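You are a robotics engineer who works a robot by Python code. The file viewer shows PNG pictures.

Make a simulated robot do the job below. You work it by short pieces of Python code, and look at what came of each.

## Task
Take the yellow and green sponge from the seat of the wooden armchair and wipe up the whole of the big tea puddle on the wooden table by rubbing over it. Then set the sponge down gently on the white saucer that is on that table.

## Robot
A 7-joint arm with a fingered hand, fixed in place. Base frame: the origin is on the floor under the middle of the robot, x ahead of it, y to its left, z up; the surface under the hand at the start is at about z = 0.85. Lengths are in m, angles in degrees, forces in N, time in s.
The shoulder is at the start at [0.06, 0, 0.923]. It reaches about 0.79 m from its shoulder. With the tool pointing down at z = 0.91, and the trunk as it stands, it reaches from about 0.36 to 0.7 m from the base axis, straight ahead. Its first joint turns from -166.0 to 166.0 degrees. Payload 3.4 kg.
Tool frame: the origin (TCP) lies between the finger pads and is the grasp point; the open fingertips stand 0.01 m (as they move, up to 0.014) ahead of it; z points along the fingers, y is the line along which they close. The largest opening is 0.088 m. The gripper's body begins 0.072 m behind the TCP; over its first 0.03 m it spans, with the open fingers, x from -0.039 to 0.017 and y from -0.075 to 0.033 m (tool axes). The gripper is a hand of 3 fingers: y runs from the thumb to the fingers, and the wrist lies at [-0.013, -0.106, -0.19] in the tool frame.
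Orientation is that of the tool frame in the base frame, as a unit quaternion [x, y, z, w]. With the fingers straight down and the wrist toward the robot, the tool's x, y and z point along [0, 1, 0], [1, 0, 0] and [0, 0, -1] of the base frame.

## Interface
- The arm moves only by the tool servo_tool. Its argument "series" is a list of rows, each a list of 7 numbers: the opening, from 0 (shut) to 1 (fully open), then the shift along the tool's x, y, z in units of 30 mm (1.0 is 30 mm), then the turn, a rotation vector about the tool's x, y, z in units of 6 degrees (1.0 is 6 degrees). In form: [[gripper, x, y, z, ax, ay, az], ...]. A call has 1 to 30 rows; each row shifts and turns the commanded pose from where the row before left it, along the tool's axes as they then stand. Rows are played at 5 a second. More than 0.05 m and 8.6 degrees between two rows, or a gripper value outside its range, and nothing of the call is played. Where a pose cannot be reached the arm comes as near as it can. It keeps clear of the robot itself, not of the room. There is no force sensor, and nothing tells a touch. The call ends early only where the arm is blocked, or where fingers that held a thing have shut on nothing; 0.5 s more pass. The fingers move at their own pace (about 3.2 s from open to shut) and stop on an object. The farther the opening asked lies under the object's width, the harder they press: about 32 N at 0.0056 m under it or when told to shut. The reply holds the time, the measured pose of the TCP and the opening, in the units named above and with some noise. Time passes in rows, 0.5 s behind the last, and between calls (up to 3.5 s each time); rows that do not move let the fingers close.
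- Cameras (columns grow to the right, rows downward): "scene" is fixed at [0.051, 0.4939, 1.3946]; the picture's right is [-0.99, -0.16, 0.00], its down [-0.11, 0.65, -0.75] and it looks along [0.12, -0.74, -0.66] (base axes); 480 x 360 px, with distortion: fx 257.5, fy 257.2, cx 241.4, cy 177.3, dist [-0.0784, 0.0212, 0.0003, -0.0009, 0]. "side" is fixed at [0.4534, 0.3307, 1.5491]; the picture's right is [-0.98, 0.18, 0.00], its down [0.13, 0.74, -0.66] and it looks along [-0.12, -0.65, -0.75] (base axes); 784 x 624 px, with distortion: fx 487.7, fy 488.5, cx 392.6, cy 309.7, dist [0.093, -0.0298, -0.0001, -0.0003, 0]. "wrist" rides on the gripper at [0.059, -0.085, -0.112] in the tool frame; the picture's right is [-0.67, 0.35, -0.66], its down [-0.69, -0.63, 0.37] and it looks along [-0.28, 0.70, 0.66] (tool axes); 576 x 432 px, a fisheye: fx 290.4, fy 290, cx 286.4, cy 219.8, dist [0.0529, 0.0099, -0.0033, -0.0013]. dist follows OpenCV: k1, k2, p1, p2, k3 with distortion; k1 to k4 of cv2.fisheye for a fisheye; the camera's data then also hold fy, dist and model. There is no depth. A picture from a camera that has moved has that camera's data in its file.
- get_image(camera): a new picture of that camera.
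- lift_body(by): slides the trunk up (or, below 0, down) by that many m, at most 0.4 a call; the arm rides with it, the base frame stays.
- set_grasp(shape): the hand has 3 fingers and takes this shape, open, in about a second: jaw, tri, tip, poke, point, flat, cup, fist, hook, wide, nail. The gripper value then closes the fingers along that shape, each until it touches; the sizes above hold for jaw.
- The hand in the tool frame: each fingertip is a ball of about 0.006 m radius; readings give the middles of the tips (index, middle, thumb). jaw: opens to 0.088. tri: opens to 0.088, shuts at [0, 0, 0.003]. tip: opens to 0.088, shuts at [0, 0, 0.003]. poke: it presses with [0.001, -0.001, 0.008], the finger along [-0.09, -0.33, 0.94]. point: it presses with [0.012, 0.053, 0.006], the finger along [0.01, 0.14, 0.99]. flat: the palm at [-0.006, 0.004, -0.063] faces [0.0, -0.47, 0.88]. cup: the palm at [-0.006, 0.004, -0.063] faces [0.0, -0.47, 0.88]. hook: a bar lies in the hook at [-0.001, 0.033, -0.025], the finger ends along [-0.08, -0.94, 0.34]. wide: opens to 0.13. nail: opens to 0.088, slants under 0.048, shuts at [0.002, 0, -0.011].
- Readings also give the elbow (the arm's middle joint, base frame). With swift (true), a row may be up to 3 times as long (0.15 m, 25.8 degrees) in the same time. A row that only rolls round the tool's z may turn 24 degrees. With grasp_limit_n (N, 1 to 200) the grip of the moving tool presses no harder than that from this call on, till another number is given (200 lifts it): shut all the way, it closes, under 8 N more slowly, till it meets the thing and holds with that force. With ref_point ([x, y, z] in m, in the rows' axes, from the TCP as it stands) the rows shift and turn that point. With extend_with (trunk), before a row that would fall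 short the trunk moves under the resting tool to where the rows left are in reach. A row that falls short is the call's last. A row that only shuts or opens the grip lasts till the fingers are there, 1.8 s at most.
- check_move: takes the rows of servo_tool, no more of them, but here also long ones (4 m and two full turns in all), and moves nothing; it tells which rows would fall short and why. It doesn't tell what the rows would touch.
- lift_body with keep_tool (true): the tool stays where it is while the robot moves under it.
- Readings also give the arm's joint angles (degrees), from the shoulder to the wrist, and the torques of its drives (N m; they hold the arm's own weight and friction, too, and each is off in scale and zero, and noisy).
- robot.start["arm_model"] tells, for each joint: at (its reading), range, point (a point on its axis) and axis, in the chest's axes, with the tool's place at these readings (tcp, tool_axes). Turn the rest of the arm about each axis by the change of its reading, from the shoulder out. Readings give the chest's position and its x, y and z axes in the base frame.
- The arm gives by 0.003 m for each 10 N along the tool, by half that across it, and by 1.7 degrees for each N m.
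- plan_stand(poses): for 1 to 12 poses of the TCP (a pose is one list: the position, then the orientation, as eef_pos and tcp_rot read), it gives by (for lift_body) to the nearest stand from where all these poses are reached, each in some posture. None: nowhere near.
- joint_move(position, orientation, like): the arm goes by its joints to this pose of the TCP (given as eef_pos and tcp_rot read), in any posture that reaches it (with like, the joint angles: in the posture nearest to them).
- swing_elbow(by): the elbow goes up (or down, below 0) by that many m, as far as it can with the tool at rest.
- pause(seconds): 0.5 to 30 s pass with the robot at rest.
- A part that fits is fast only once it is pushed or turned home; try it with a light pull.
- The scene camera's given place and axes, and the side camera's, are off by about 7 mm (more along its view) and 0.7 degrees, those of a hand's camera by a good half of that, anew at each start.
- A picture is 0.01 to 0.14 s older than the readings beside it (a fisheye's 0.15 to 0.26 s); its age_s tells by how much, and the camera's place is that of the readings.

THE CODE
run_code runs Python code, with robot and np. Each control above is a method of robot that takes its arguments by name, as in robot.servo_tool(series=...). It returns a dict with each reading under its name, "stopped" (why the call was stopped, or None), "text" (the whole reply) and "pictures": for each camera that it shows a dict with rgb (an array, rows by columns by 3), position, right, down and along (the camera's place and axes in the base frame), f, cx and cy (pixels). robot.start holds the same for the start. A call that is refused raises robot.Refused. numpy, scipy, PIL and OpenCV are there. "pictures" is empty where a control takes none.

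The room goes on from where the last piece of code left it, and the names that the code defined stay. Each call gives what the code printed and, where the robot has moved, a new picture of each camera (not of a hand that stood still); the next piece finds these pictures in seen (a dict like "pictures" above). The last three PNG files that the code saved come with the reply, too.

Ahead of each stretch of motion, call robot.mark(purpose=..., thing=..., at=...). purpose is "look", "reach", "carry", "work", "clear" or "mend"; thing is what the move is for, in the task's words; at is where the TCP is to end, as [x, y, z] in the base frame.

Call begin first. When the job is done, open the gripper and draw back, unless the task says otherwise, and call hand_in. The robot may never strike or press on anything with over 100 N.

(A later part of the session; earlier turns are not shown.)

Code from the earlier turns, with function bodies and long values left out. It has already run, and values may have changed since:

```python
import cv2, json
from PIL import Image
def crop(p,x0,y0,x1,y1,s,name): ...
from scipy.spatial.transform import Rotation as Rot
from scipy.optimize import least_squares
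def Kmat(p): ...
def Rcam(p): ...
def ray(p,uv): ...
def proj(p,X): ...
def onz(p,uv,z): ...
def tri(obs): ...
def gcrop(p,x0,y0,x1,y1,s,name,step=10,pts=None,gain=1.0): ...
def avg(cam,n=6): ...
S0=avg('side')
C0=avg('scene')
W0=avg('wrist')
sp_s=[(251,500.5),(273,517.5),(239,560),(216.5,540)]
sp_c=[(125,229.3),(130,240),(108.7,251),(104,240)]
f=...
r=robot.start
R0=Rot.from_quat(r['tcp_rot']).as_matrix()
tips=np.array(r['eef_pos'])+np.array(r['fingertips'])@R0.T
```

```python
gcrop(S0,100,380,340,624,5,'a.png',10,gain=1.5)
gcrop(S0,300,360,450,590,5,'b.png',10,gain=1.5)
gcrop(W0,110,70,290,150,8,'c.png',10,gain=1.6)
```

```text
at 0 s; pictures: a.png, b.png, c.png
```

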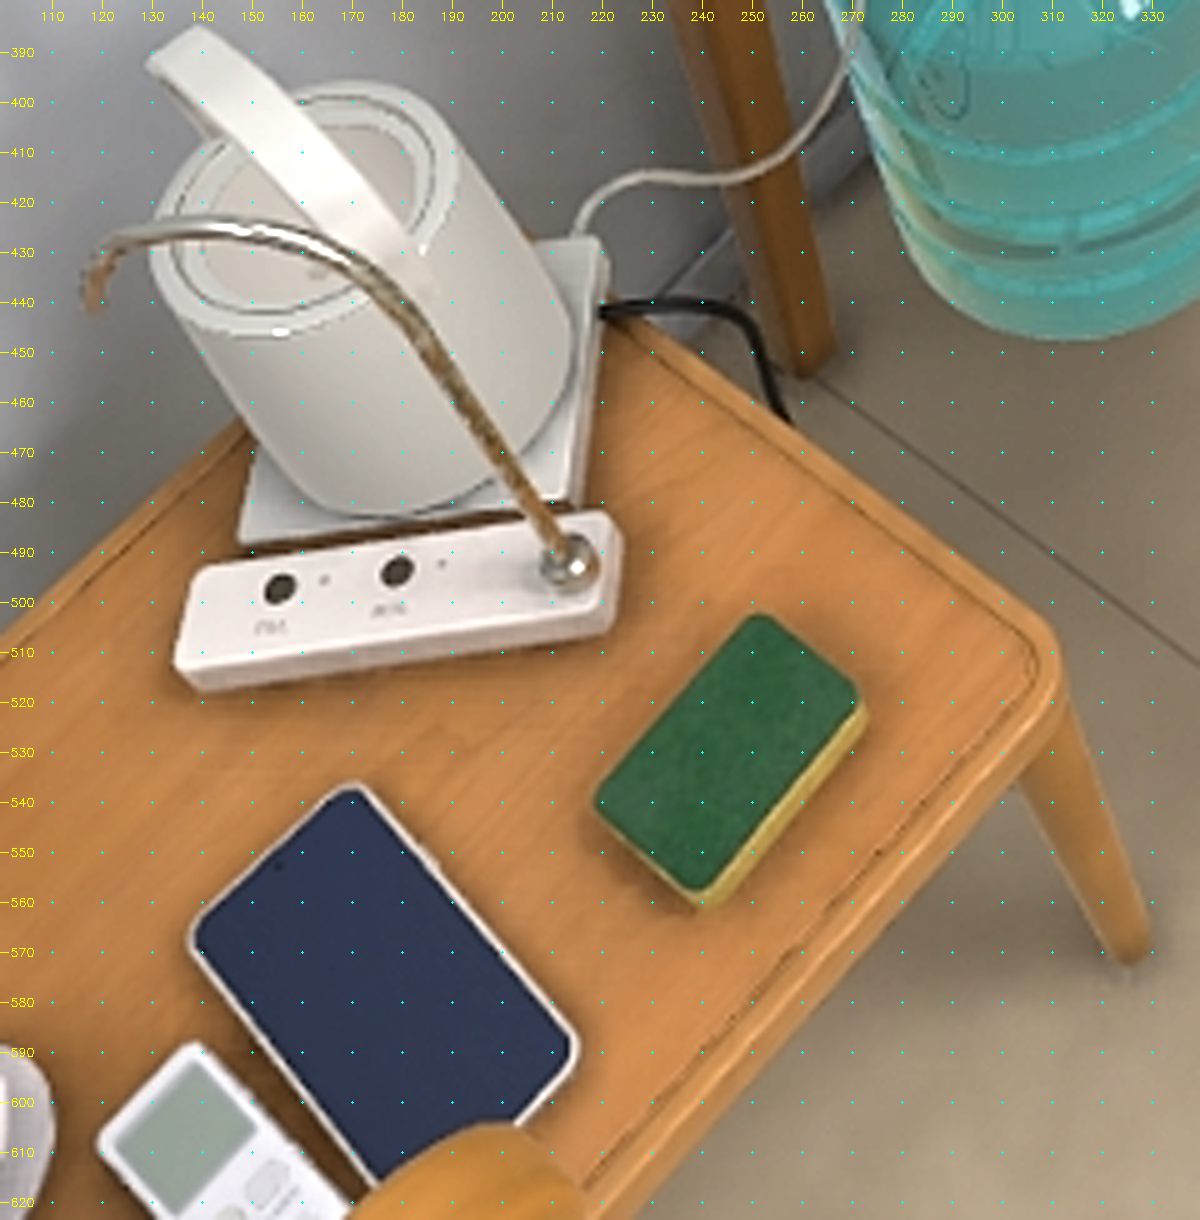

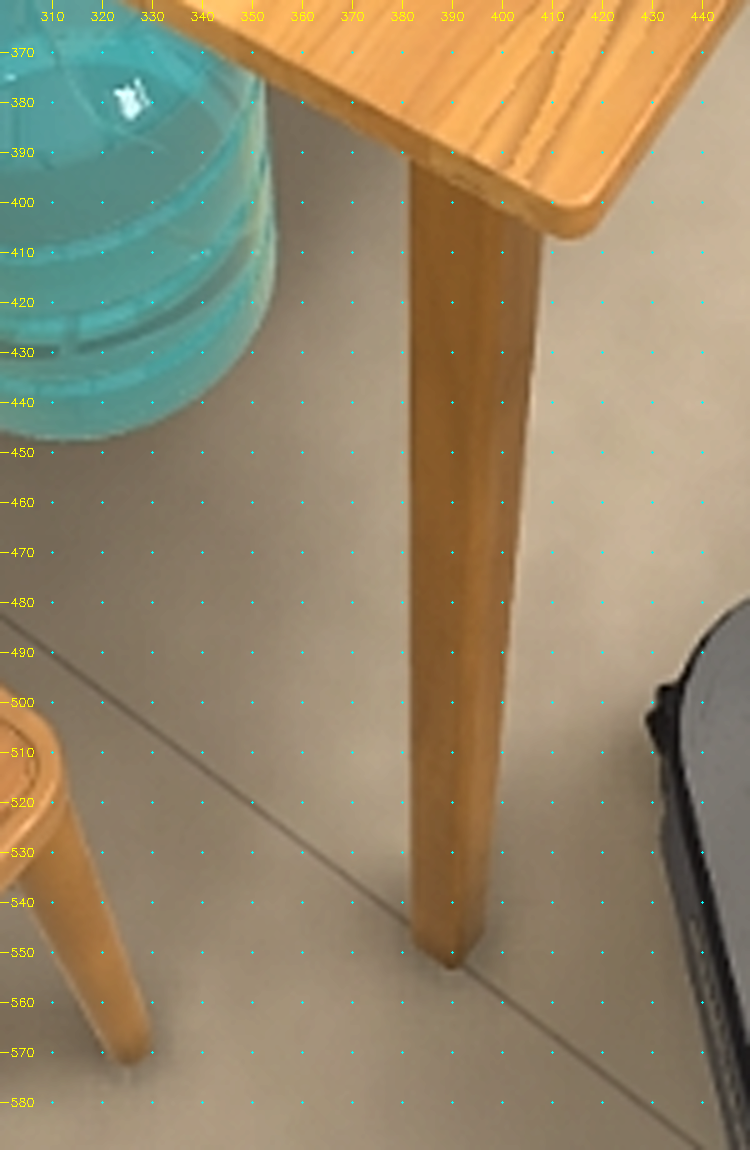

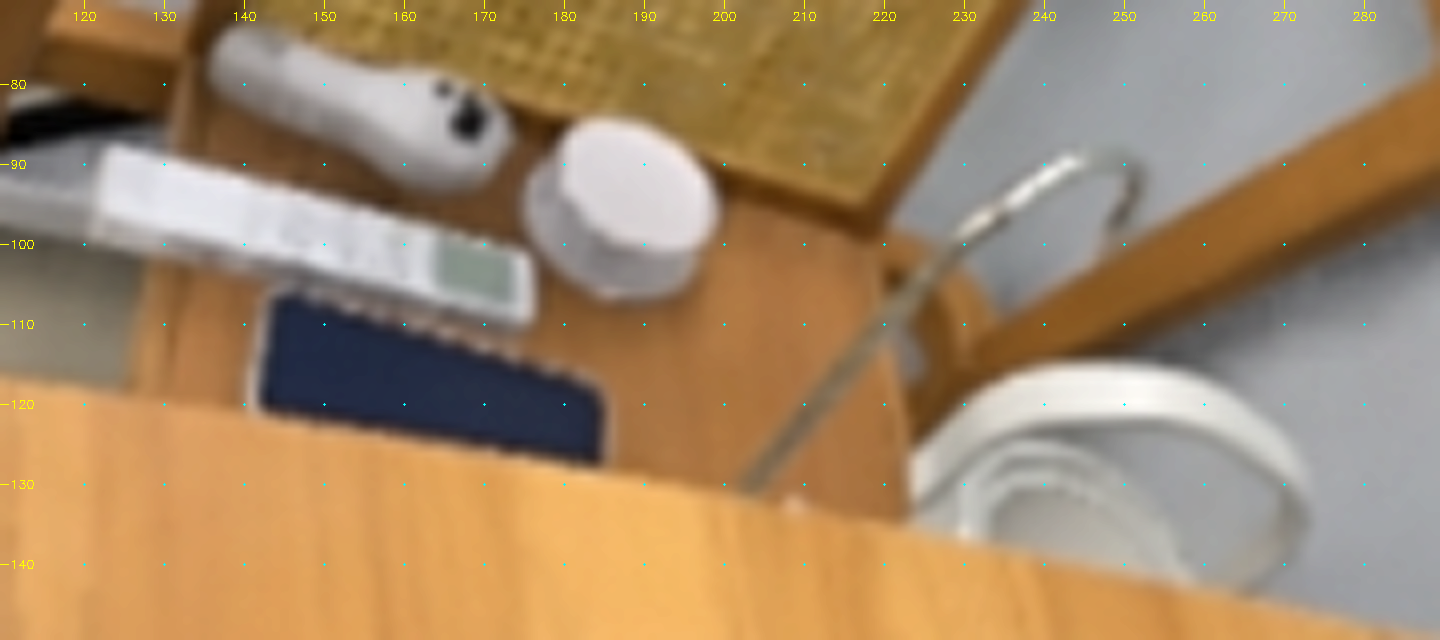

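```python
IM={'S':S0,'C':C0,'W0':W0}
def corr(p,c):
    q=dict(p);M=Rcam(p)
    q['position']=np.array(p['position'])+M.T@c[:3]
    M2=Rot.from_rotvec(c[3:]).as_matrix().T@M
    q['right'],q['down'],q['along']=M2
    return q
# name: (obs dict, sigma, plane)
F={
'd1':({'S':(407.3,267.4),'C':(217.4,130.7),'W0':(229.5,302.2)},.4,'T'),
'd2':({'S':(461.1,241.2),'C':(251.9,125.7),'W0':(220,419)},.4,'T'),
'd3':({'S':(455,251.9),'C':(245.5,129.3),'W0':(207,389.8)},.4,'T'),
'd4':({'S':(341.3,233.2),'C':(197.2,113.5)},.4,'T'),
'd5':({'S':(361.9,234.7),'C':(206,115.7)},.4,'T'),
'd6':({'S':(351.8,243.3),'C':(199.2,117.8),'W0':(302.2,285.3)},.5,'T'),
'tc':({'S':(414.5,401),'C':(181.5,181.3),'W0':(80.5,115.5)},1.0,'T'),
'tf':({'S':(162.5,265.5),'C':(117.7,113.7),'W0':(346.5,164)},1.2,'T'),
'wall1':({'S':(191.3,199.4),'C':(140.4,90.1)},.5,None),
'wall2':({'S':(226.3,178.3),'C':(159.5,85.1)},.5,None),
'b1':({'S':(155.5,497.3),'C':(91.2,216)},.4,None),
'b2':({'S':(179,493.7),'C':(100,217.6)},.4,None),
'tapbase':({'S':(213.6,492.3),'C':(112.2,221.3)},.7,None),
'taptip':({'S':(118.3,441.3),'C':(73.3,177.2),'W0':(248.6,99.5)},.8,None),
'lcd':({'S':(136.4,607),'C':(66,252.8),'W0':(168.7,103)},.5,None),
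'ph1':({'S':(170.2,536.5),'C':(89.8,233.7)},.8,'P'),
'ph2':({'S':(137.7,567),'C':(73.5,240),'W0':(184.5,118)},.8,'P'),
'ph3':({'S':(215,589.5),'C':(94.8,260.2)},.8,'P'),
'ph4':({'C':(77.2,267.2),'W0':(143.5,105.5)},.8,'P'),
'foot1':({'S':(390,553.3),'C':(199.7,293.5)},.8,'F'),
'foot2':({'S':(260.5,455.8),'C':(160.7,231.3)},1.0,'F'),
'saucer':({'S':(302.6,219.8),'C':(184.4,106.3)},.6,None),
}
for i,(a,b) in enumerate(zip(sp_s,sp_c)): F['sp%d'%i]=({'S':a,'C':b},1.0,None)
KN=[('S',tips[0],(434.7,198.6),1.0),('S',tips[2],(491.6,190),1.0),('C',tips[0],(216.5,84.3),.6),('C',tips[2],(246.3,85.7),.6),
    ('W0',tips[0],(303.6,210.3),1.5),('W0',tips[1],(317,225),1.5),('W0',tips[2],(241.5,359),2.5)]
def camsof(x): return {k:corr(p,x[{'S':0,'C':6,'W':12}[k[0]]:][:6]) for k,p in IM.items()}
def BA(verbose=True):
    names=list(F); X0=[tri([(IM[k],uv) for k,uv in F[n][0].items()])[0] for n in names]
    pl=sorted({F[n][2] for n in names if F[n][2] and F[n][2]!='F'})
    z0=[np.mean([X[2] for n,X in zip(names,X0) if F[n][2]==q]) for q in pl]
    x0=np.r_[np.zeros(18),z0,np.ravel(X0)]
    sg=np.r_[[.005,.005,.008],[np.radians(.5)]*3,[.005,.005,.008],[np.radians(.5)]*3,[.003,.003,.004],[np.radians(.3)]*3]
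    def res(x):
        cs=camsof(x);r=[x[:18]/sg];X=x[18+len(pl):].reshape(-1,3)
        for k in cs:
            idx=[i for i,n in enumerate(names) if k in F[n][0]]
            if idx: r.append(((proj(cs[k],X[idx])-np.array([F[names[i]][0][k] for i in idx]))/np.array([F[names[i]][1] for i in idx])[:,None]).ravel())
        for n,Xi in zip(names,X):
            q=F[n][2]
            if q=='F': r.append([Xi[2]/.003])
            elif q: r.append([(Xi[2]-x[18+pl.index(q)])/.0007])
        for k,Xk,uv,s in KN: r.append((proj(cs[k],Xk)[0]-uv)/s)
        return np.concatenate(r)
    s=least_squares(res,x0,loss='soft_l1',x_scale=.01)
    x=s.x;cov=np.linalg.inv(s.jac.T@s.jac);sd=np.sqrt(np.diag(cov))
    X=x[18+len(pl):].reshape(-1,3);SD=sd[18+len(pl):].reshape(-1,3);cs=camsof(x)
    print('cost',s.cost,'n',len(s.fun)-len(x));print((x[:18]/sg).reshape(3,6));print(pl,x[18:18+len(pl)],sd[18:18+len(pl)])
    if verbose:
        for n,a,b in zip(names,X,SD): print(n,a,b,{k:np.round(proj(cs[k],a)[0]-uv,1).tolist() for k,uv in F[n][0].items()})
        for k,Xk,uv,s_ in KN: print(k,np.round(proj(cs[k],Xk)[0]-uv,1))
    return x[:18],cs,dict(zip(names,X))
cx_,CS,PT=BA()
```

```text
cost 10.058203500776315 n 70
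[[ 0.4859 -0.6706 -0.378   0.38    0.3442 -0.9766]
 [ 0.5063 -0.0977  0.5124  0.2146  1.1485  0.7154]
 [-0.7669 -0.0403 -0.0261 -0.2633 -0.7285  1.0722]]
['P', 'T'] [0.4353 0.8478] [0.007  0.0022]
d1 [ 0.2847 -0.3982  0.848 ] [0.0014 0.0017 0.0022] {'S': [-0.1, 0.1], 'C': [0.0, 0.0], 'W0': [-0.0, 0.1]}
d2 [ 0.1505 -0.4618  0.8477] [0.0013 0.0022 0.0023] {'S': [0.1, -0.2], 'C': [0.1, -0.1], 'W0': [-0.0, -0.1]}
d3 [ 0.1734 -0.4287  0.8479] [0.0013 0.0019 0.0022] {'S': [-0.1, 0.1], 'C': [0.0, -0.2], 'W0': [-0.0, 0.0]}
d4 [ 0.4088 -0.5319  0.8479] [0.0021 0.0031 0.0023] {'S': [-0.1, 0.0], 'C': [0.2, 0.1]}
d5 [ 0.3641 -0.5191  0.8479] [0.0019 0.0029 0.0023] {'S': [-0.1, 0.1], 'C': [0.2, -0.1]}
d6 [ 0.3897 -0.4938  0.8479] [0.002  0.0024 0.0022] {'S': [0.0, 0.1], 'C': [-0.1, 0.0], 'W0': [0.0, 0.1]}
tc [ 0.3337 -0.0824  0.8476] [0.0024 0.0023 0.0022] {'S': [0.7, -0.3], 'C': [-1.2, -0.9], 'W0': [0.0, -0.3]}
tf [ 0.7798 -0.4852  0.8478] [0.0049 0.0044 0.0023] {'S': [-0.0, 0.2], 'C': [-0.1, -0.4], 'W0': [-0.1, 0.2]}
wall1 [ 0.719  -0.626   0.9043] [0.0045 0.0081 0.0053] {'S': [0.0, -0.0], 'C': [-0.1, 0.1]}
wall2 [ 0.6485 -0.6949  0.9055] [0.0041 0.0088 0.0054] {'S': [0.0, -0.1], 'C': [-0.1, 0.1]}
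b1 [ 0.8754 -0.1729  0.4647] [0.0063 0.0049 0.008 ] {'S': [-0.0, 0.0], 'C': [0.0, -0.0]}
b2 [ 0.8278 -0.1716  0.4638] [0.0059 0.0048 0.0078] {'S': [-0.0, 0.0], 'C': [0.0, -0.0]}
tapbase [ 0.7537 -0.1582  0.4685] [0.0059 0.0058 0.0104] {'S': [-0.0, 0.1], 'C': [0.1, -0.1]}
taptip [ 0.8625 -0.1809  0.7049] [0.0056 0.0038 0.0049] {'S': [-0.3, -0.4], 'C': [0.1, 0.0], 'W0': [-1.1, 0.0]}
lcd [0.8839 0.0265 0.4473] [0.0066 0.0042 0.0073] {'S': [0.2, -0.1], 'C': [-1.0, 0.6], 'W0': [0.2, 0.0]}
ph1 [ 0.8443 -0.0953  0.4353] [0.0062 0.0044 0.007 ] {'S': [-0.1, 0.1], 'C': [0.3, -0.1]}
ph2 [ 0.8995 -0.0486  0.4353] [0.0066 0.0043 0.007 ] {'S': [-0.1, -0.1], 'C': [0.1, 0.2], 'W0': [-0.0, -0.1]}
ph3 [0.7448 0.0233 0.4353] [0.0056 0.0042 0.007 ] {'S': [-0.0, 0.3], 'C': [0.4, -0.8]}
ph4 [0.8    0.0703 0.4353] [0.0067 0.0045 0.007 ] {'C': [-0.0, -0.0], 'W0': [-0.0, 0.0]}
foot1 [ 0.3697 -0.0965 -0.0002] [0.0053 0.0055 0.003 ] {'S': [0.1, 0.1], 'C': [-0.2, -0.3]}
foot2 [ 0.7427 -0.4637 -0.0001] [0.0061 0.0066 0.003 ] {'S': [0.2, 0.0], 'C': [-0.3, -0.2]}
saucer [ 0.4906 -0.5919  0.8491] [0.0029 0.0079 0.0058] {'S': [0.0, -0.1], 'C': [-0.1, 0.1]}
sp0 [ 0.6746 -0.1269  0.4643] [0.0059 0.0068 0.0132] {'S': [0.0, -0.1], 'C': [-0.1, 0.1]}
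sp1 [ 0.6295 -0.0848  0.4558] [0.0055 0.0065 0.0137] {'S': [-0.1, 0.2], 'C': [0.3, -0.4]}
sp2 [ 0.6975 -0.0165  0.4517] [0.0061 0.0057 0.0128] {'S': [0.0, -0.0], 'C': [-0.0, 0.0]}
sp3 [ 0.7428 -0.0611  0.4588] [0.0066 0.0062 0.0131] {'S': [-0.0, 0.0], 'C': [0.1, -0.1]}
S [ 0.4 -0.3]
S [0.3 0.1]
C [-0.1  0.5]
C [-0.   0.2]
W0 [ 0.4 -0.1]
W0 [0.3 0.3]
W0 [-0.6 -0.5]
at 0 s; pictures: none, as the robot has not moved
```

```python
def ortho(p,z,x0,x1,y0,y1,res=.001):
    xs=np.arange(x0,x1,res);ys=np.arange(y1,y0,-res)
    gx,gy=np.meshgrid(xs,ys)
    uv=proj(p,np.c_[gx.ravel(),gy.ravel(),np.full(gx.size,z)]).astype(np.float32)
    return cv2.remap(p['rgb'],uv[:,0].reshape(gx.shape),uv[:,1].reshape(gx.shape),cv2.INTER_CUBIC),gx,gy
def oshow(p,z,x0,x1,y0,y1,res=.001,step=.05,gain=1.3,polys=()):
    im,gx,gy=ortho(p,z,x0,x1,y0,y1,res);im=np.clip(im*float(gain),0,255).astype(np.uint8)
    for x in np.arange(np.ceil(x0/step)*step,x1,step):
        X=int(round((x-x0)/res));cv2.putText(im,'%.2f'%x,(X-14,12),0,.38,(255,255,0),1)
        for y in np.arange(np.ceil(y0/step)*step,y1,step):
            Y=int(round((y1-y)/res));cv2.circle(im,(X,Y),1,(0,255,255),-1);cv2.putText(im,'%.2f'%y,(0,Y+4),0,.38,(255,255,0),1)
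    for pl in polys:
        pl=np.array(pl);cv2.polylines(im,[np.c_[(pl[:,0]-x0)/res,(y1-pl[:,1])/res].round().astype(np.int32)],False,(255,0,0),1)
    return im
Image.fromarray(oshow(CS['S'],.848,-.25,.85,-1.1,0.0,.001)).save('a.png')
Image.fromarray(oshow(CS['S'],.457,.5,1.0,-.35,.15,.0005)).save('b.png')
spc=np.array([onz(CS['S'],uv,.457) for uv in sp_s]);print(spc,spc.mean(0))
for i in range(4):
    d=spc[(i+1)%4]-spc[i];print(np.linalg.norm(d),np.degrees(np.arctan2(d[1],d[0])))
print('armrest near',tri([(CS['S'],(198,606)),(CS['C'],(52,236))]))
print('kettle handle',tri([(CS['S'],(146,399)),(CS['C'],(92,165))]))
print('tap top',tri([(CS['S'],(135,425)),(CS['C'],(77,168.5)),(CS['W0'],(246,89))]))
```

```text
[[ 0.6761 -0.1298  0.457 ]
 [ 0.6292 -0.0848  0.457 ]
 [ 0.6963 -0.0148  0.457 ]
 [ 0.7433 -0.0618  0.457 ]] [ 0.6862 -0.0728  0.457 ]
0.06505625294294722 136.18396629492182
0.09691924821743093 46.19609375173024
0.06645484457855205 -44.99008410119463
0.0955673483774284 -134.63390014447424
armrest near (array([0.6796, 0.1333, 0.7676]), [0.0036731646615218915, 0.003673164661521803])
kettle handle (array([ 0.8253, -0.2614,  0.7102]), [0.0015815258823142454, 0.0015815258823141814])
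tap top (array([ 0.8077, -0.1682,  0.7656]), [0.0032776187519715184, 0.002776618421509442, 0.005513293340040607])
at 0 s; pictures: a.png, b.png
```

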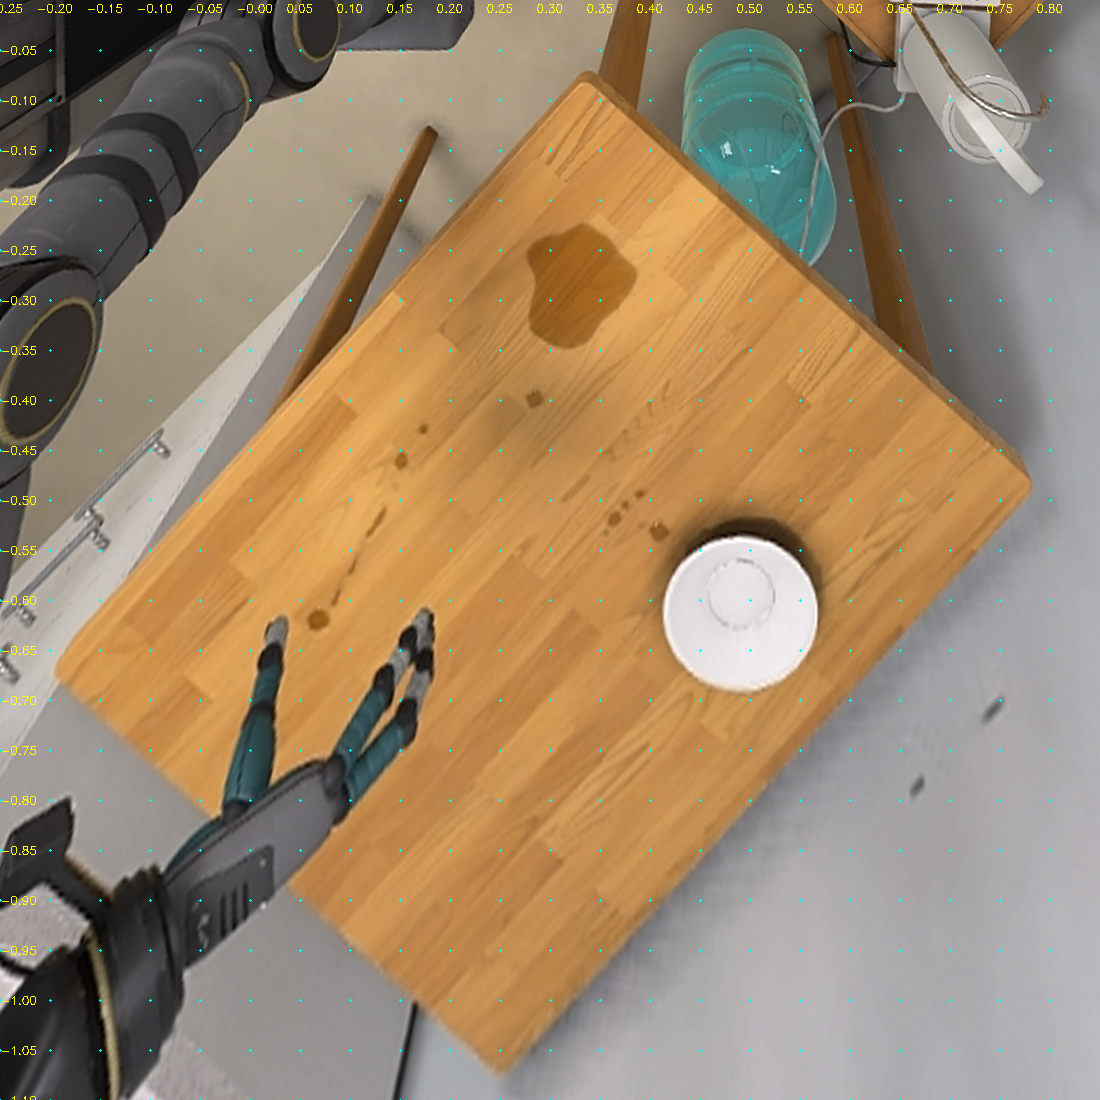

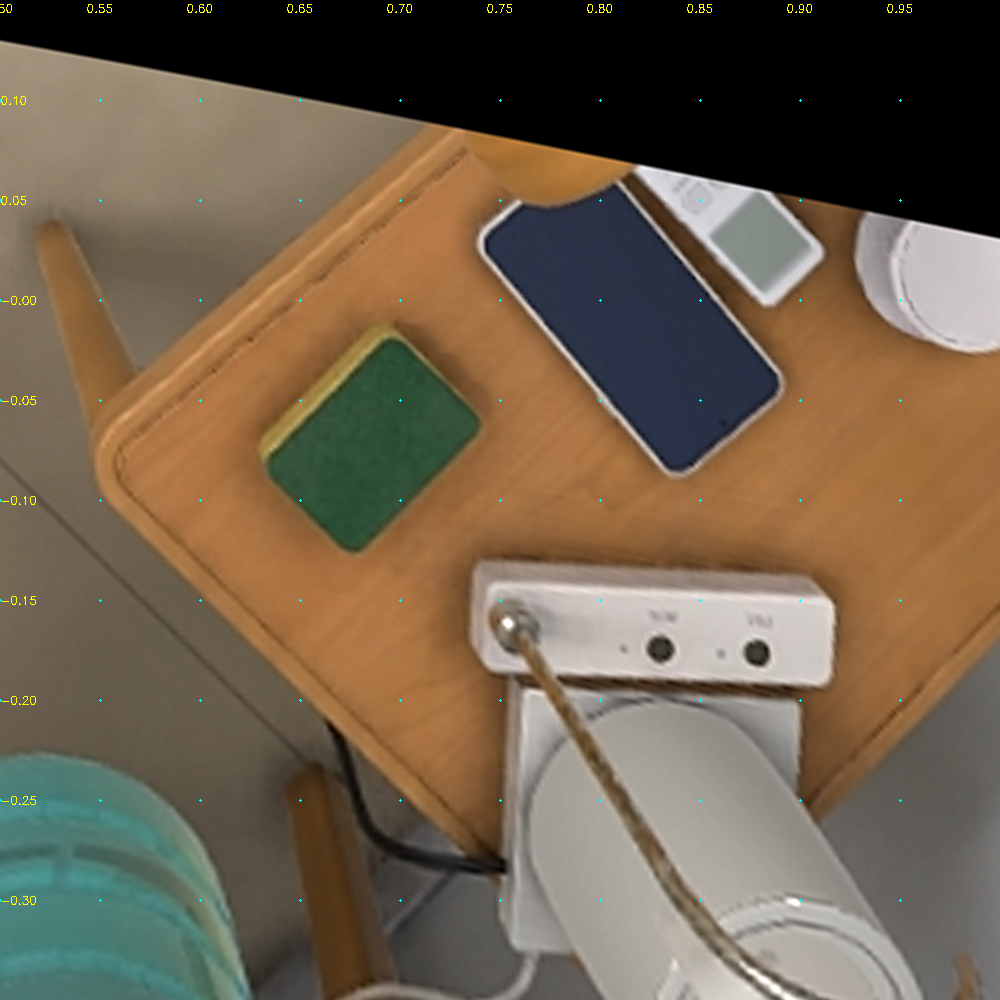

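```python
AM=robot.start['arm_model']
q0=np.array(AM['at']);JP=np.array(AM['point']);JA=np.array(AM['axis']);JA/=np.linalg.norm(JA,axis=1)[:,None]
T0=np.array(AM['tcp']);TR0=np.array(AM['tool_axes']).T;RNG=np.array(AM['range'])
CH0=np.array(robot.start['chest position'])
def fk(q,chz=CH0[2],full=False):
    R=np.eye(3);t=np.array([CH0[0],CH0[1],chz]);pts=[];axs=[];Ts=[]
    for i in range(7):
        pts.append(R@JP[i]+t);axs.append(R@JA[i])
        Ri=Rot.from_rotvec(JA[i]*np.radians(q[i]-q0[i])).as_matrix()
        t=t+R@(JP[i]-Ri@JP[i]);R=R@Ri;Ts.append((R,t))
    if full: return R@T0+t,R@TR0,np.array(pts),np.array(axs)
    return R@T0+t,R@TR0
def Rtool(yaw,phi=0,th=0):
    # yaw: heading of closing line (tool y); phi: wrist leans to -x; th: wrist leans to -y
    a=np.radians(yaw);y=np.array([np.cos(a),np.sin(a),0]);z=np.array([0,0,-1.]);x=np.cross(y,z)
    return np.c_[x,y,z]@Rot.from_euler('x',-th,degrees=True).as_matrix()@Rot.from_euler('y',phi,degrees=True).as_matrix()
WR=np.array([-.013,-.106,-.19])
def pose(p,R): return [float(v) for v in np.r_[p,Rot.from_matrix(R).as_quat()]]
sau=onz(CS['S'],(302.6,219.8),.853);print(sau)
az=np.degrees(np.arctan2(sau[1],sau[0]-.059));print(az)
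for phi,th in [(0,0),(0,10),(0,15),(0,18),(0,21),(20,8),(25,5),(25,8),(30,0),(30,4),(30,8),(35,0),(35,4),(40,0),(45,0)]:
    w=Rtool(0,phi,th)@WR;yaw=az-np.degrees(np.arctan2(-w[1],-w[0]))
    R=Rtool(yaw,phi,th);p=np.r_[sau[:2],.885];W=p+R@WR
    r=robot.plan_stand(poses=[pose(p,R)])
    print(phi,th,round(yaw,1),W,round(np.hypot(W[0]-.059,W[1]),4),r['text'][:200].replace('\n',' | '))
```

```text
[ 0.4905 -0.5866  0.853 ]
-53.66183315751346
0 0 -60.7 [ 0.4272 -0.5006  1.075 ] 0.6214 by: None
0 10 -59.1 [ 0.4087 -0.4754  1.0537] 0.5902 by: None
0 15 -58.6 [ 0.4004 -0.4641  1.0411] 0.5761 by: None
0 18 -58.3 [ 0.3957 -0.4577  1.0329] 0.5681 by: None
0 21 -58.1 [ 0.3912 -0.4516  1.0244] 0.5606 by: None
20 8 -84.5 [ 0.4013 -0.4654  1.0426] 0.5777 by: None
25 5 -91.1 [ 0.4008 -0.4647  1.0418] 0.5768 by: None
25 8 -89.4 [ 0.397  -0.4595  1.0353] 0.5704 by: None
30 0 -98.7 [ 0.4016 -0.4657  1.043 ] 0.5781 by: None
30 4 -96.0 [ 0.3969 -0.4594  1.0353] 0.5703 by: None
30 8 -93.6 [ 0.3924 -0.4532  1.0268] 0.5626 by: None
35 0 -102.1 [ 0.3958 -0.4578  1.0332] 0.5684 by: None
35 4 -99.5 [ 0.3917 -0.4523  1.0254] 0.5615 by: None
40 0 -104.9 [ 0.3901 -0.4502  1.0222] 0.5588 by: None
45 0 -107.2 [ 0.3848 -0.4429  1.0102] 0.5498 by: None
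at 0 s; pictures: scene, wrist, side
```

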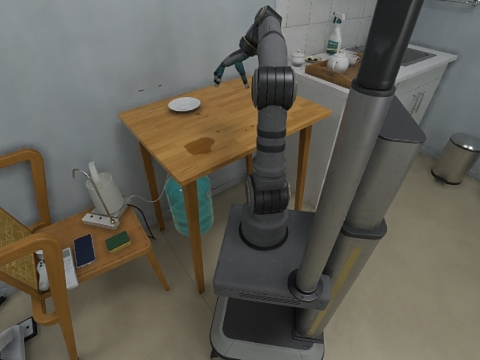

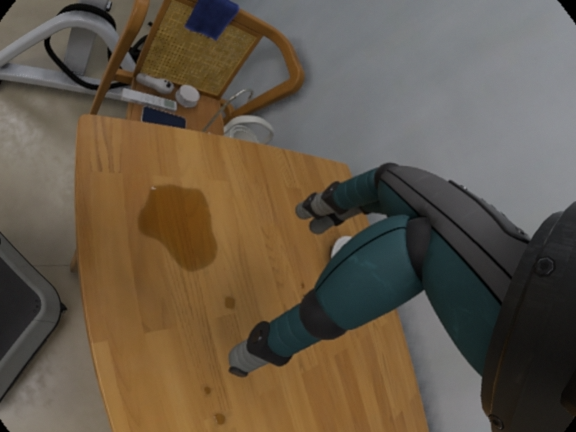

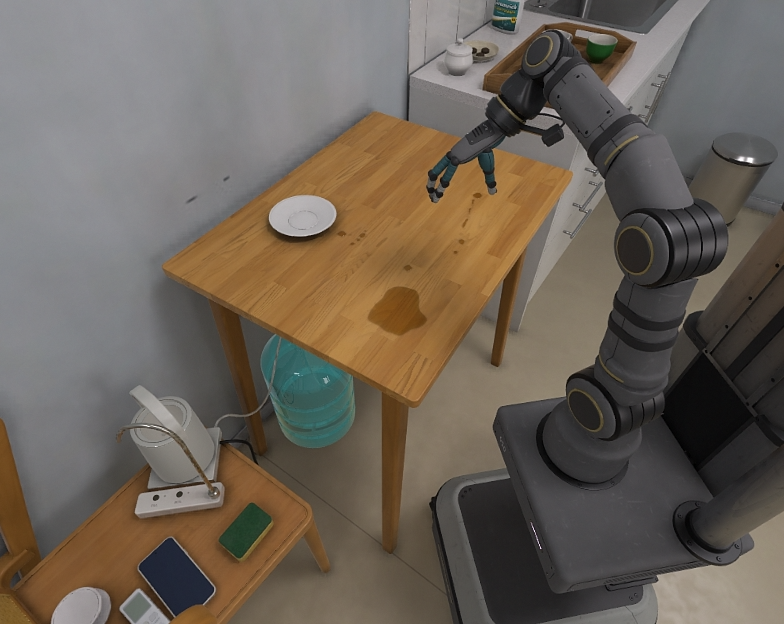

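```python
print(r['text'])
def cur(r): return np.array(r['eef_pos']),Rot.from_quat(r['tcp_rot']).as_matrix()
def row(pa,Ra,pb,Rb,g): return [float(g)]+[float(v) for v in np.r_[Ra.T@(pb-pa)/.03,np.degrees(Rot.from_matrix(Ra.T@Rb).as_rotvec())/6]]
pS,RS=cur(robot.start)
u=np.array([np.cos(np.radians(az)),np.sin(np.radians(az)),0])
for phi,th,back in [(0,0,.05),(0,0,.06),(0,0,.07),(0,0,.08),(0,0,.09),(0,0,.1),(0,25,0),(0,30,0),(0,35,0),(0,45,0),(55,0,0)]:
    w=Rtool(0,phi,th)@WR;yaw=az-np.degrees(np.arctan2(-w[1],-w[0]))
    R=Rtool(yaw,phi,th);p=np.r_[sau[:2],.885]-u*back;W=p+R@WR
    r=robot.plan_stand(poses=[pose(p,R)])
    print(phi,th,back,round(yaw,1),W,round(np.hypot(W[0]-.059,W[1]),4),r['text'][:200].replace('\n',' | '))
for phi,th,back in [(0,0,0),(0,15,0),(0,18,0),(0,21,0),(0,25,0),(35,0,0),(40,0,0),(45,0,0)]:
    w=Rtool(0,phi,th)@WR;yaw=az-np.degrees(np.arctan2(-w[1],-w[0]))
    R=Rtool(yaw,phi,th);p=np.r_[sau[:2],.885]-u*back;W=p+R@WR
    p[2]-=W[2]-.923
    r=robot.check_move(series=[row(pS,RS,p,R,1)])
    print(phi,th,round(np.hypot(W[0]-.059,W[1]),4),r['text'].replace('\n',' | '))
```

```text
by: None
0 0 0.05 -60.7 [ 0.3976 -0.4603  1.075 ] 0.5714 by: None
0 0 0.06 -60.7 [ 0.3917 -0.4522  1.075 ] 0.5614 by: None
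0 0 0.07 -60.7 [ 0.3857 -0.4442  1.075 ] 0.5514 by: None
0 0 0.08 -60.7 [ 0.3798 -0.4361  1.075 ] 0.5414 by: 0.1
0 0 0.09 -60.7 [ 0.3739 -0.4281  1.075 ] 0.5314 by: 0.1
0 0 0.1 -60.7 [ 0.368 -0.42   1.075] 0.5214 by: 0.1
0 25 0 -57.9 [ 0.3857 -0.4441  1.0124] 0.5514 by: None
0 30 0 -57.6 [ 0.3795 -0.4358  0.9965] 0.541 by: 0.0
0 35 0 -57.5 [ 0.3742 -0.4285  0.9798] 0.532 by: 0.0
0 45 0 -57.2 [ 0.3662 -0.4177  0.9444] 0.5185 by: 0.0
55 0 0 -110.6 [ 0.3752 -0.4299  0.9833] 0.5337 by: 0.0
0 0 0.6214 would fall short: row 1 (row 1: the arm is stretched; short by 0.067 m and 8.0 degrees; no clear posture reaches the last pose from here; with extend_with the robot looks for a place from which the rows are in reach) | fingertips at the last pose, as now bent (base frame): [[0.519, -0.627, 0.731], [0.508, -0.635, 0.73], [0.466, -0.544, 0.732]]
0 15 0.5761 every row is in reach | fingertips at the last pose, as now bent (base frame): [[0.52, -0.625, 0.778], [0.509, -0.634, 0.777], [0.466, -0.546, 0.753]]
0 18 0.5681 every row is in reach | fingertips at the last pose, as now bent (base frame): [[0.52, -0.625, 0.788], [0.509, -0.633, 0.788], [0.466, -0.547, 0.759]]
0 21 0.5606 every row is in reach | fingertips at the last pose, as now bent (base frame): [[0.52, -0.624, 0.799], [0.508, -0.633, 0.799], [0.467, -0.548, 0.765]]
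0 25 0.5514 every row is in reach | fingertips at the last pose, as now bent (base frame): [[0.519, -0.623, 0.815], [0.508, -0.631, 0.814], [0.467, -0.549, 0.774]]
35 0 0.5684 every row is in reach | fingertips at the last pose, as now bent (base frame): [[0.486, -0.636, 0.776], [0.475, -0.635, 0.767], [0.502, -0.538, 0.774]]
40 0 0.5588 every row is in reach | fingertips at the last pose, as now bent (base frame): [[0.483, -0.636, 0.787], [0.473, -0.634, 0.778], [0.504, -0.539, 0.785]]
45 0 0.5498 every row is in reach | fingertips at the last pose, as now bent (base frame): [[0.481, -0.635, 0.8], [0.472, -0.634, 0.789], [0.506, -0.54, 0.797]]
at 0 s; pictures: scene, wrist, side
```

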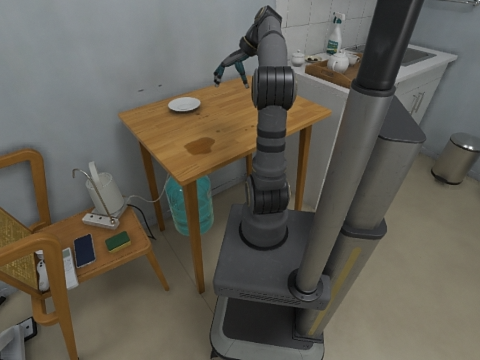

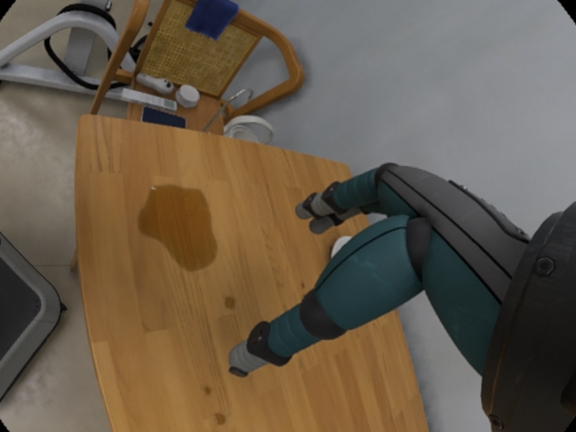

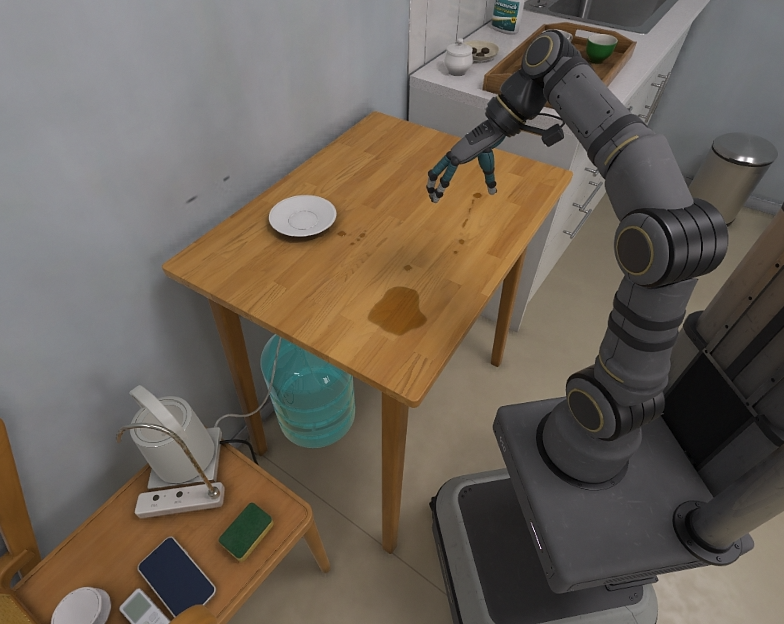

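```python
def swivel(pts):
    s,e,w=pts[1],pts[3],pts[5];a=(w-s)/np.linalg.norm(w-s)
    up=np.array([0,0,1.])-a*a[2];up/=np.linalg.norm(up);left=np.cross(up,a)
    return np.degrees(np.arctan2((e-s)@left,(e-s)@up))
def ik(p,R,chz,qi,sw=None):
    def res(q):
        pp,RR,pts,_=fk(q,chz,True)
        r=np.r_[(pp-p)*1000,np.degrees(Rot.from_matrix(RR@R.T).as_rotvec())*3]
        return np.r_[r,(q-qi)*.01] if sw is None else np.r_[r,swivel(pts)-sw,(q-qi)*.001]
    s=least_squares(res,np.clip(qi,RNG[:,0]+.1,RNG[:,1]-.1),bounds=(RNG[:,0],RNG[:,1]))
    return s.x,np.linalg.norm(s.fun[:6])
# obstacle points
def seg(a,b,n=30): return np.linspace(a,b,n)
tcn=np.array([.335,-.075,.848]);tcf=np.array([.787,-.485,.848]);tcr=np.array([-.195,-.668,.848])
OB={'tabletop':np.r_[seg(tcn,tcf,80),seg(tcn,tcr,80),seg(tcn,tcf,80)-[0,0,.025]],
    'leg':seg([.365,-.093,0],[.345,-.095,.83],80),
    'tap':np.r_[seg([.754,-.158,.47],[.754,-.158,.71]),seg([.754,-.158,.71],[.81,-.17,.77])],
    'kettle':np.array([[.83+.07*np.cos(a),-.262+.07*np.sin(a),z] for a in np.linspace(0,6.28,30) for z in np.linspace(.45,.63,8)]),
    'armrest':np.r_[seg([.68,.11,.77],[.74,.13,.3]),seg([.68,.11,.77],[.9,.3,.8])]}
def dseg(X,a,b):
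    t=np.clip((X-a)@(b-a)/((b-a)@(b-a)),0,1);return np.linalg.norm(X-a-t[:,None]*(b-a),axis=1).min()
def caps(q,chz):
    p,R,pts,ax=fk(q,chz,True);T=lambda v:p+R@np.array(v)
    return {'upper':(pts[1],pts[3],.05),'elbow':(pts[3]-ax[3]*.02,pts[3]+ax[3]*.02,.055),'fore0':(pts[3],pts[4],.05),'fore':(pts[4],pts[5],.045),
      'wrist':(pts[5],T([-.013,-.04,-.1]),.04),'cam':(T([.059,-.085,-.112]),T([.05,-.09,-.13]),.025),
      'fing':(T([0,.05,0]),T([0,.03,-.07]),.014),'thumb':(T([0,-.05,0]),T([0,-.03,-.08]),.012)}
def clear(q,chz):
    c=caps(q,chz);return {o:min((round(dseg(X,a,b)-r,3),k) for k,(a,b,r) in c.items()) for o,X in OB.items()}
PHI,TH,OFF=29,3.5,.012
yawG=-44.3;RG=Rtool(yawG,PHI,TH);Lx=Rtool(yawG)[:,0]
pG=np.r_[spc.mean(0)[:2],.449]-Lx*(OFF+.002)
print(pG,pG+RG@WR)
for sw in [0,20,30,40,50,60]:
    q,e=ik(np.r_[pG[:2],.90],RG,.9226,np.array([0,30,0,80,0,30,0.]),sw)
    worst={}
    for ch in np.linspace(.9226,.6226,16):
        for o,v in clear(q,ch).items(): worst[o]=min(worst.get(o,(9,'')),v)
    print(sw,q.round(0),round(e,2),fk(q,.9226,True)[2][3],{k:(float(v[0]),v[1]) for k,v in worst.items()})
    q2,e=ik(pG,RG,.6226,q);print('    ',q2.round(0),round(e,2),round(swivel(fk(q2,.6226,True)[2])),{k:(float(v[0]),v[1]) for k,v in clear(q2,.6226).items()})
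print('start swivel',swivel(fk(q0,full=True)[2]))
```

```text
[ 0.6764 -0.0828  0.449 ] [ 0.5215 -0.0762  0.6021]
0 [ 9. 31. -0. 79. -8. 22. 50.] 0.0 [ 0.2222 -0.027   1.1271] {'tabletop': (-0.018, 'fore0'), 'leg': (0.002, 'fore'), 'tap': (0.044, 'fing'), 'kettle': (0.103, 'fing'), 'armrest': (0.124, 'cam')}
     [ 5. 46. -6. 85. -6.  1. 53.] 0.0 5 {'tabletop': (0.03, 'fore0'), 'leg': (0.008, 'fore0'), 'tap': (0.047, 'fing'), 'kettle': (0.103, 'fing'), 'armrest': (0.143, 'cam')}
20 [-14.  36. -35.  79.  35.  24.  21.] 0.0 [0.233  0.0241 1.1183] {'tabletop': (0.022, 'fore'), 'leg': (0.037, 'fore'), 'tap': (0.044, 'fing'), 'kettle': (0.103, 'fing'), 'armrest': (0.124, 'cam')}
     [ 4. 46. -8. 85. 31.  1. 16.] 0.01 5 {'tabletop': (0.031, 'fore0'), 'leg': (0.01, 'fore0'), 'tap': (0.047, 'fing'), 'kettle': (0.103, 'fing'), 'armrest': (0.143, 'cam')}
30 [-23.  40. -48.  79.  52.  28.  12.] 0.0 [0.2399 0.0474 1.1074] {'tabletop': (0.038, 'fore'), 'leg': (0.051, 'fore'), 'tap': (0.044, 'fing'), 'kettle': (0.103, 'fing'), 'armrest': (0.124, 'cam')}
     [-19.  54. -41.  85.  99.  17. -30.] 0.02 33 {'tabletop': (0.084, 'elbow'), 'leg': (0.065, 'fore'), 'tap': (0.047, 'fing'), 'kettle': (0.103, 'fing'), 'armrest': (0.143, 'cam')}
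40 [-29.  46. -60.  79.  65.  33.   6.] 0.0 [0.2474 0.0682 1.0927] {'tabletop': (0.052, 'fore'), 'leg': (0.064, 'fore'), 'tap': (0.044, 'fing'), 'kettle': (0.103, 'fing'), 'armrest': (0.124, 'cam')}
     [-26.  60. -52.  85. 104.  24. -27.] 0.01 44 {'tabletop': (0.112, 'elbow'), 'leg': (0.077, 'fore'), 'tap': (0.047, 'fing'), 'kettle': (0.103, 'fing'), 'armrest': (0.143, 'cam')}
50 [-32.  52. -70.  79.  76.  39.   3.] 0.0 [0.2554 0.086  1.0746] {'tabletop': (0.064, 'fore'), 'leg': (0.073, 'fore'), 'tap': (0.044, 'fing'), 'kettle': (0.103, 'fing'), 'armrest': (0.124, 'cam')}
     [-30.  66. -61.  85. 108.  30. -23.] 0.01 53 {'tabletop': (0.137, 'elbow'), 'leg': (0.084, 'fore'), 'tap': (0.047, 'fing'), 'kettle': (0.103, 'fing'), 'armrest': (0.143, 'cam')}
60 [-35.  58. -79.  79.  85.  45.   1.] 0.0 [0.2636 0.1001 1.0536] {'tabletop': (0.073, 'fore'), 'leg': (0.081, 'fore'), 'tap': (0.044, 'fing'), 'kettle': (0.103, 'fing'), 'armrest': (0.124, 'cam')}
     [-33.  72. -69.  85. 112.  35. -19.] 0.0 63 {'tabletop': (0.162, 'elbow'), 'leg': (0.089, 'fore'), 'tap': (0.047, 'fing'), 'kettle': (0.103, 'fing'), 'armrest': (0.143, 'cam')}
start swivel 0.5385333875888191
at 0 s; pictures: none, as the robot has not moved
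```

```python
def overlay(p,q,chz,name,s=2,extra=None):
    im=cv2.resize(p['rgb'],None,fx=s,fy=s,interpolation=cv2.INTER_CUBIC);im=np.clip(im*1.4,0,255).astype(np.uint8)
    for k,(a,b,r) in caps(q,chz).items():
        for X in np.linspace(a,b,3):
            uv=proj(p,X)[0];d=(X-p['position'])@p['along']
            cv2.circle(im,(int((uv[0]+.5)*s),int((uv[1]+.5)*s)),int(r/d*p['f']*s),(0,255,0),1)
    for X in OB.values():
        for uv in proj(p,X): cv2.circle(im,(int((uv[0]+.5)*s),int((uv[1]+.5)*s)),1,(255,0,0),-1)
    Image.fromarray(im).save(name)
overlay(CS['S'],q0,.9226,'a.png',1.6);overlay(CS['C'],q0,.9226,'b.png',2.5)
pPre=np.r_[pG[:2],.915]
qPre,e=ik(pPre,RG,.9226,np.array([-30,50,-70,79,76,39,3.]),50);print(qPre)
for t in np.linspace(0,1,11):
    q=q0+(qPre-q0)*t;p,R,pts,_=fk(q,.9226,True)
    print(round(t,1),p,R[:,2],pts[3],round(dseg(p[None],pS,pPre),3))
# later phases with min-norm IK
def interp(pa,Ra,pb,Rb,n):
    rv=Rot.from_matrix(Rb@Ra.T).as_rotvec()
    return [(pa+(pb-pa)*t,Rot.from_rotvec(rv*t).as_matrix()@Ra) for t in np.linspace(0,1,n+1)[1:]]
for yw in [-20,-44,-65,-90]:
  for sw in [0,25,50]:
    out=[]
    for pp in [(.33,-.285),(.28,-.24),(.38,-.33)]:
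        R=Rtool(yw,PHI,TH);q,e=ik(np.r_[pp,.868]-Rtool(yw)[:,0]*.014,R,.93,np.array([60-sw*1.5,10,-sw*1.5,120,0,30,0.]),sw);out.append((q.round(0).tolist(),round(float(e),1)))
    print(yw,sw,out)
```

```text
[-32.2418  50.8067 -70.6769  76.9491  73.2962  40.2881   4.7693]
0.0 [ 0.2095 -0.3313  1.071 ] [-0.0008  0.     -1.    ] [ 0.0664 -0.044   1.1818] 0.001
0.1 [ 0.2586 -0.3409  1.0491] [ 0.0425  0.1001 -0.9941] [ 0.0806 -0.0623  1.1773] 0.034
0.2 [ 0.3107 -0.3429  1.0255] [ 0.0711  0.1934 -0.9785] [ 0.1011 -0.0755  1.1711] 0.062
0.3 [ 0.3641 -0.337   1.0008] [ 0.0895  0.2723 -0.958 ] [ 0.1263 -0.0819  1.1634] 0.084
0.4 [ 0.4171 -0.3233  0.9762] [ 0.1033  0.3318 -0.9377] [ 0.1541 -0.0804  1.1544] 0.099
0.5 [ 0.4686 -0.3021  0.9529] [ 0.1182  0.3692 -0.9218] [ 0.1823 -0.0705  1.1441] 0.106
0.6 [ 0.5175 -0.2738  0.9327] [ 0.1398  0.3845 -0.9125] [ 0.2084 -0.0522  1.1328] 0.106
0.7 [ 0.5634 -0.2384  0.9172] [ 0.173   0.3797 -0.9088] [ 0.2304 -0.0262  1.1204] 0.097
0.8 [ 0.6058 -0.1956  0.9082] [ 0.2221  0.3599 -0.9062] [0.2462 0.0063 1.1072] 0.077
0.9 [ 0.644  -0.1442  0.9071] [ 0.2899  0.3328 -0.8973] [0.2543 0.0436 1.0932] 0.046
1.0 [ 0.6764 -0.0828  0.915 ] [ 0.3768  0.3097 -0.873 ] [0.2534 0.0837 1.0785] 0.0
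-20 0 [([71.0, 15.0, 0.0, 110.0, 57.0, 62.0, -74.0], 0.0), ([77.0, 4.0, 0.0, 124.0, 56.0, 64.0, -80.0], 0.0), ([67.0, 27.0, 0.0, 93.0, 56.0, 62.0, -67.0], 0.0)]
-20 25 [([19.0, 28.0, -62.0, 110.0, 76.0, 79.0, -82.0], 0.0), ([1.0, 24.0, -84.0, 124.0, 74.0, 83.0, -89.0], 0.0), ([32.0, 35.0, -46.0, 93.0, 77.0, 77.0, -73.0], 0.0)]
-20 50 [([8.0, 49.0, -83.0, 110.0, 93.0, 98.0, -83.0], 0.0), ([-0.0, 47.0, -93.0, 124.0, 88.0, 103.0, -92.0], 0.0), ([17.0, 52.0, -72.0, 93.0, 96.0, 94.0, -74.0], 0.0)]
-44 0 [([71.0, 2.0, 1.0, 127.0, 68.0, 43.0, -66.0], 0.0), ([77.0, -10.0, -0.0, 140.0, 66.0, 48.0, -70.0], 0.0), ([65.0, 14.0, 0.0, 112.0, 66.0, 40.0, -59.0], 0.0)]
-44 25 [([-11.0, 24.0, -89.0, 127.0, 86.0, 63.0, -72.0], 0.0), ([148.0, -26.0, 65.0, 140.0, 83.0, 68.0, -77.0], 0.0), ([10.0, 27.0, -64.0, 112.0, 86.0, 59.0, -65.0], 0.0)]
-44 50 [([-10.0, 48.0, -96.0, 127.0, 100.0, 83.0, -71.0], 0.0), ([163.0, -49.0, 72.0, 140.0, 95.0, 90.0, -77.0], 0.0), ([-0.0, 48.0, -84.0, 112.0, 102.0, 78.0, -64.0], 0.0)]
-65 0 [([63.0, -8.0, -0.0, 138.0, 76.0, 22.0, -55.0], 0.0), ([70.0, -21.0, -0.0, 147.0, 64.0, 30.0, -48.0], 10.7), ([59.0, 5.0, 0.0, 124.0, 73.0, 19.0, -49.0], 0.0)]
-65 25 [([138.0, -25.0, 68.0, 138.0, 92.0, 43.0, -59.0], 0.0), ([124.0, -32.0, 47.0, 147.0, 83.0, 51.0, -58.0], 10.6), ([-16.0, 24.0, -83.0, 124.0, 93.0, 39.0, -54.0], 0.0)]
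-65 50 [([-29.0, 49.0, -106.0, 138.0, 103.0, 65.0, -56.0], 0.0), ([146.0, -52.0, 61.0, 147.0, 96.0, 73.0, -58.0], 10.6), ([-18.0, 48.0, -93.0, 124.0, 105.0, 59.0, -50.0], 0.0)]
-90 0 [([48.0, -15.0, -0.0, 144.0, -72.0, 9.0, 120.0], 0.0), ([50.0, -26.0, -0.0, 147.0, -20.0, 20.0, 64.0], 29.8), ([43.0, -0.0, -3.0, 129.0, -73.0, 10.0, 122.0], 0.0)]
-90 25 [([110.0, -28.0, 56.0, 144.0, -99.0, -14.0, 158.0], 0.0), ([97.0, -35.0, 39.0, 147.0, 46.0, 26.0, 7.0], 29.8), ([-41.0, 24.0, -94.0, 129.0, -102.0, -12.0, 163.0], 0.0)]
-90 50 [([-52.0, 50.0, -113.0, 144.0, 95.0, 36.0, -24.0], 0.0), ([-59.0, 54.0, -126.0, 147.0, 74.0, 45.0, -12.0], 29.8), ([-36.0, 48.0, -98.0, 129.0, 95.0, 33.0, -20.0], 0.0)]
at 0 s; pictures: a.png, b.png
```

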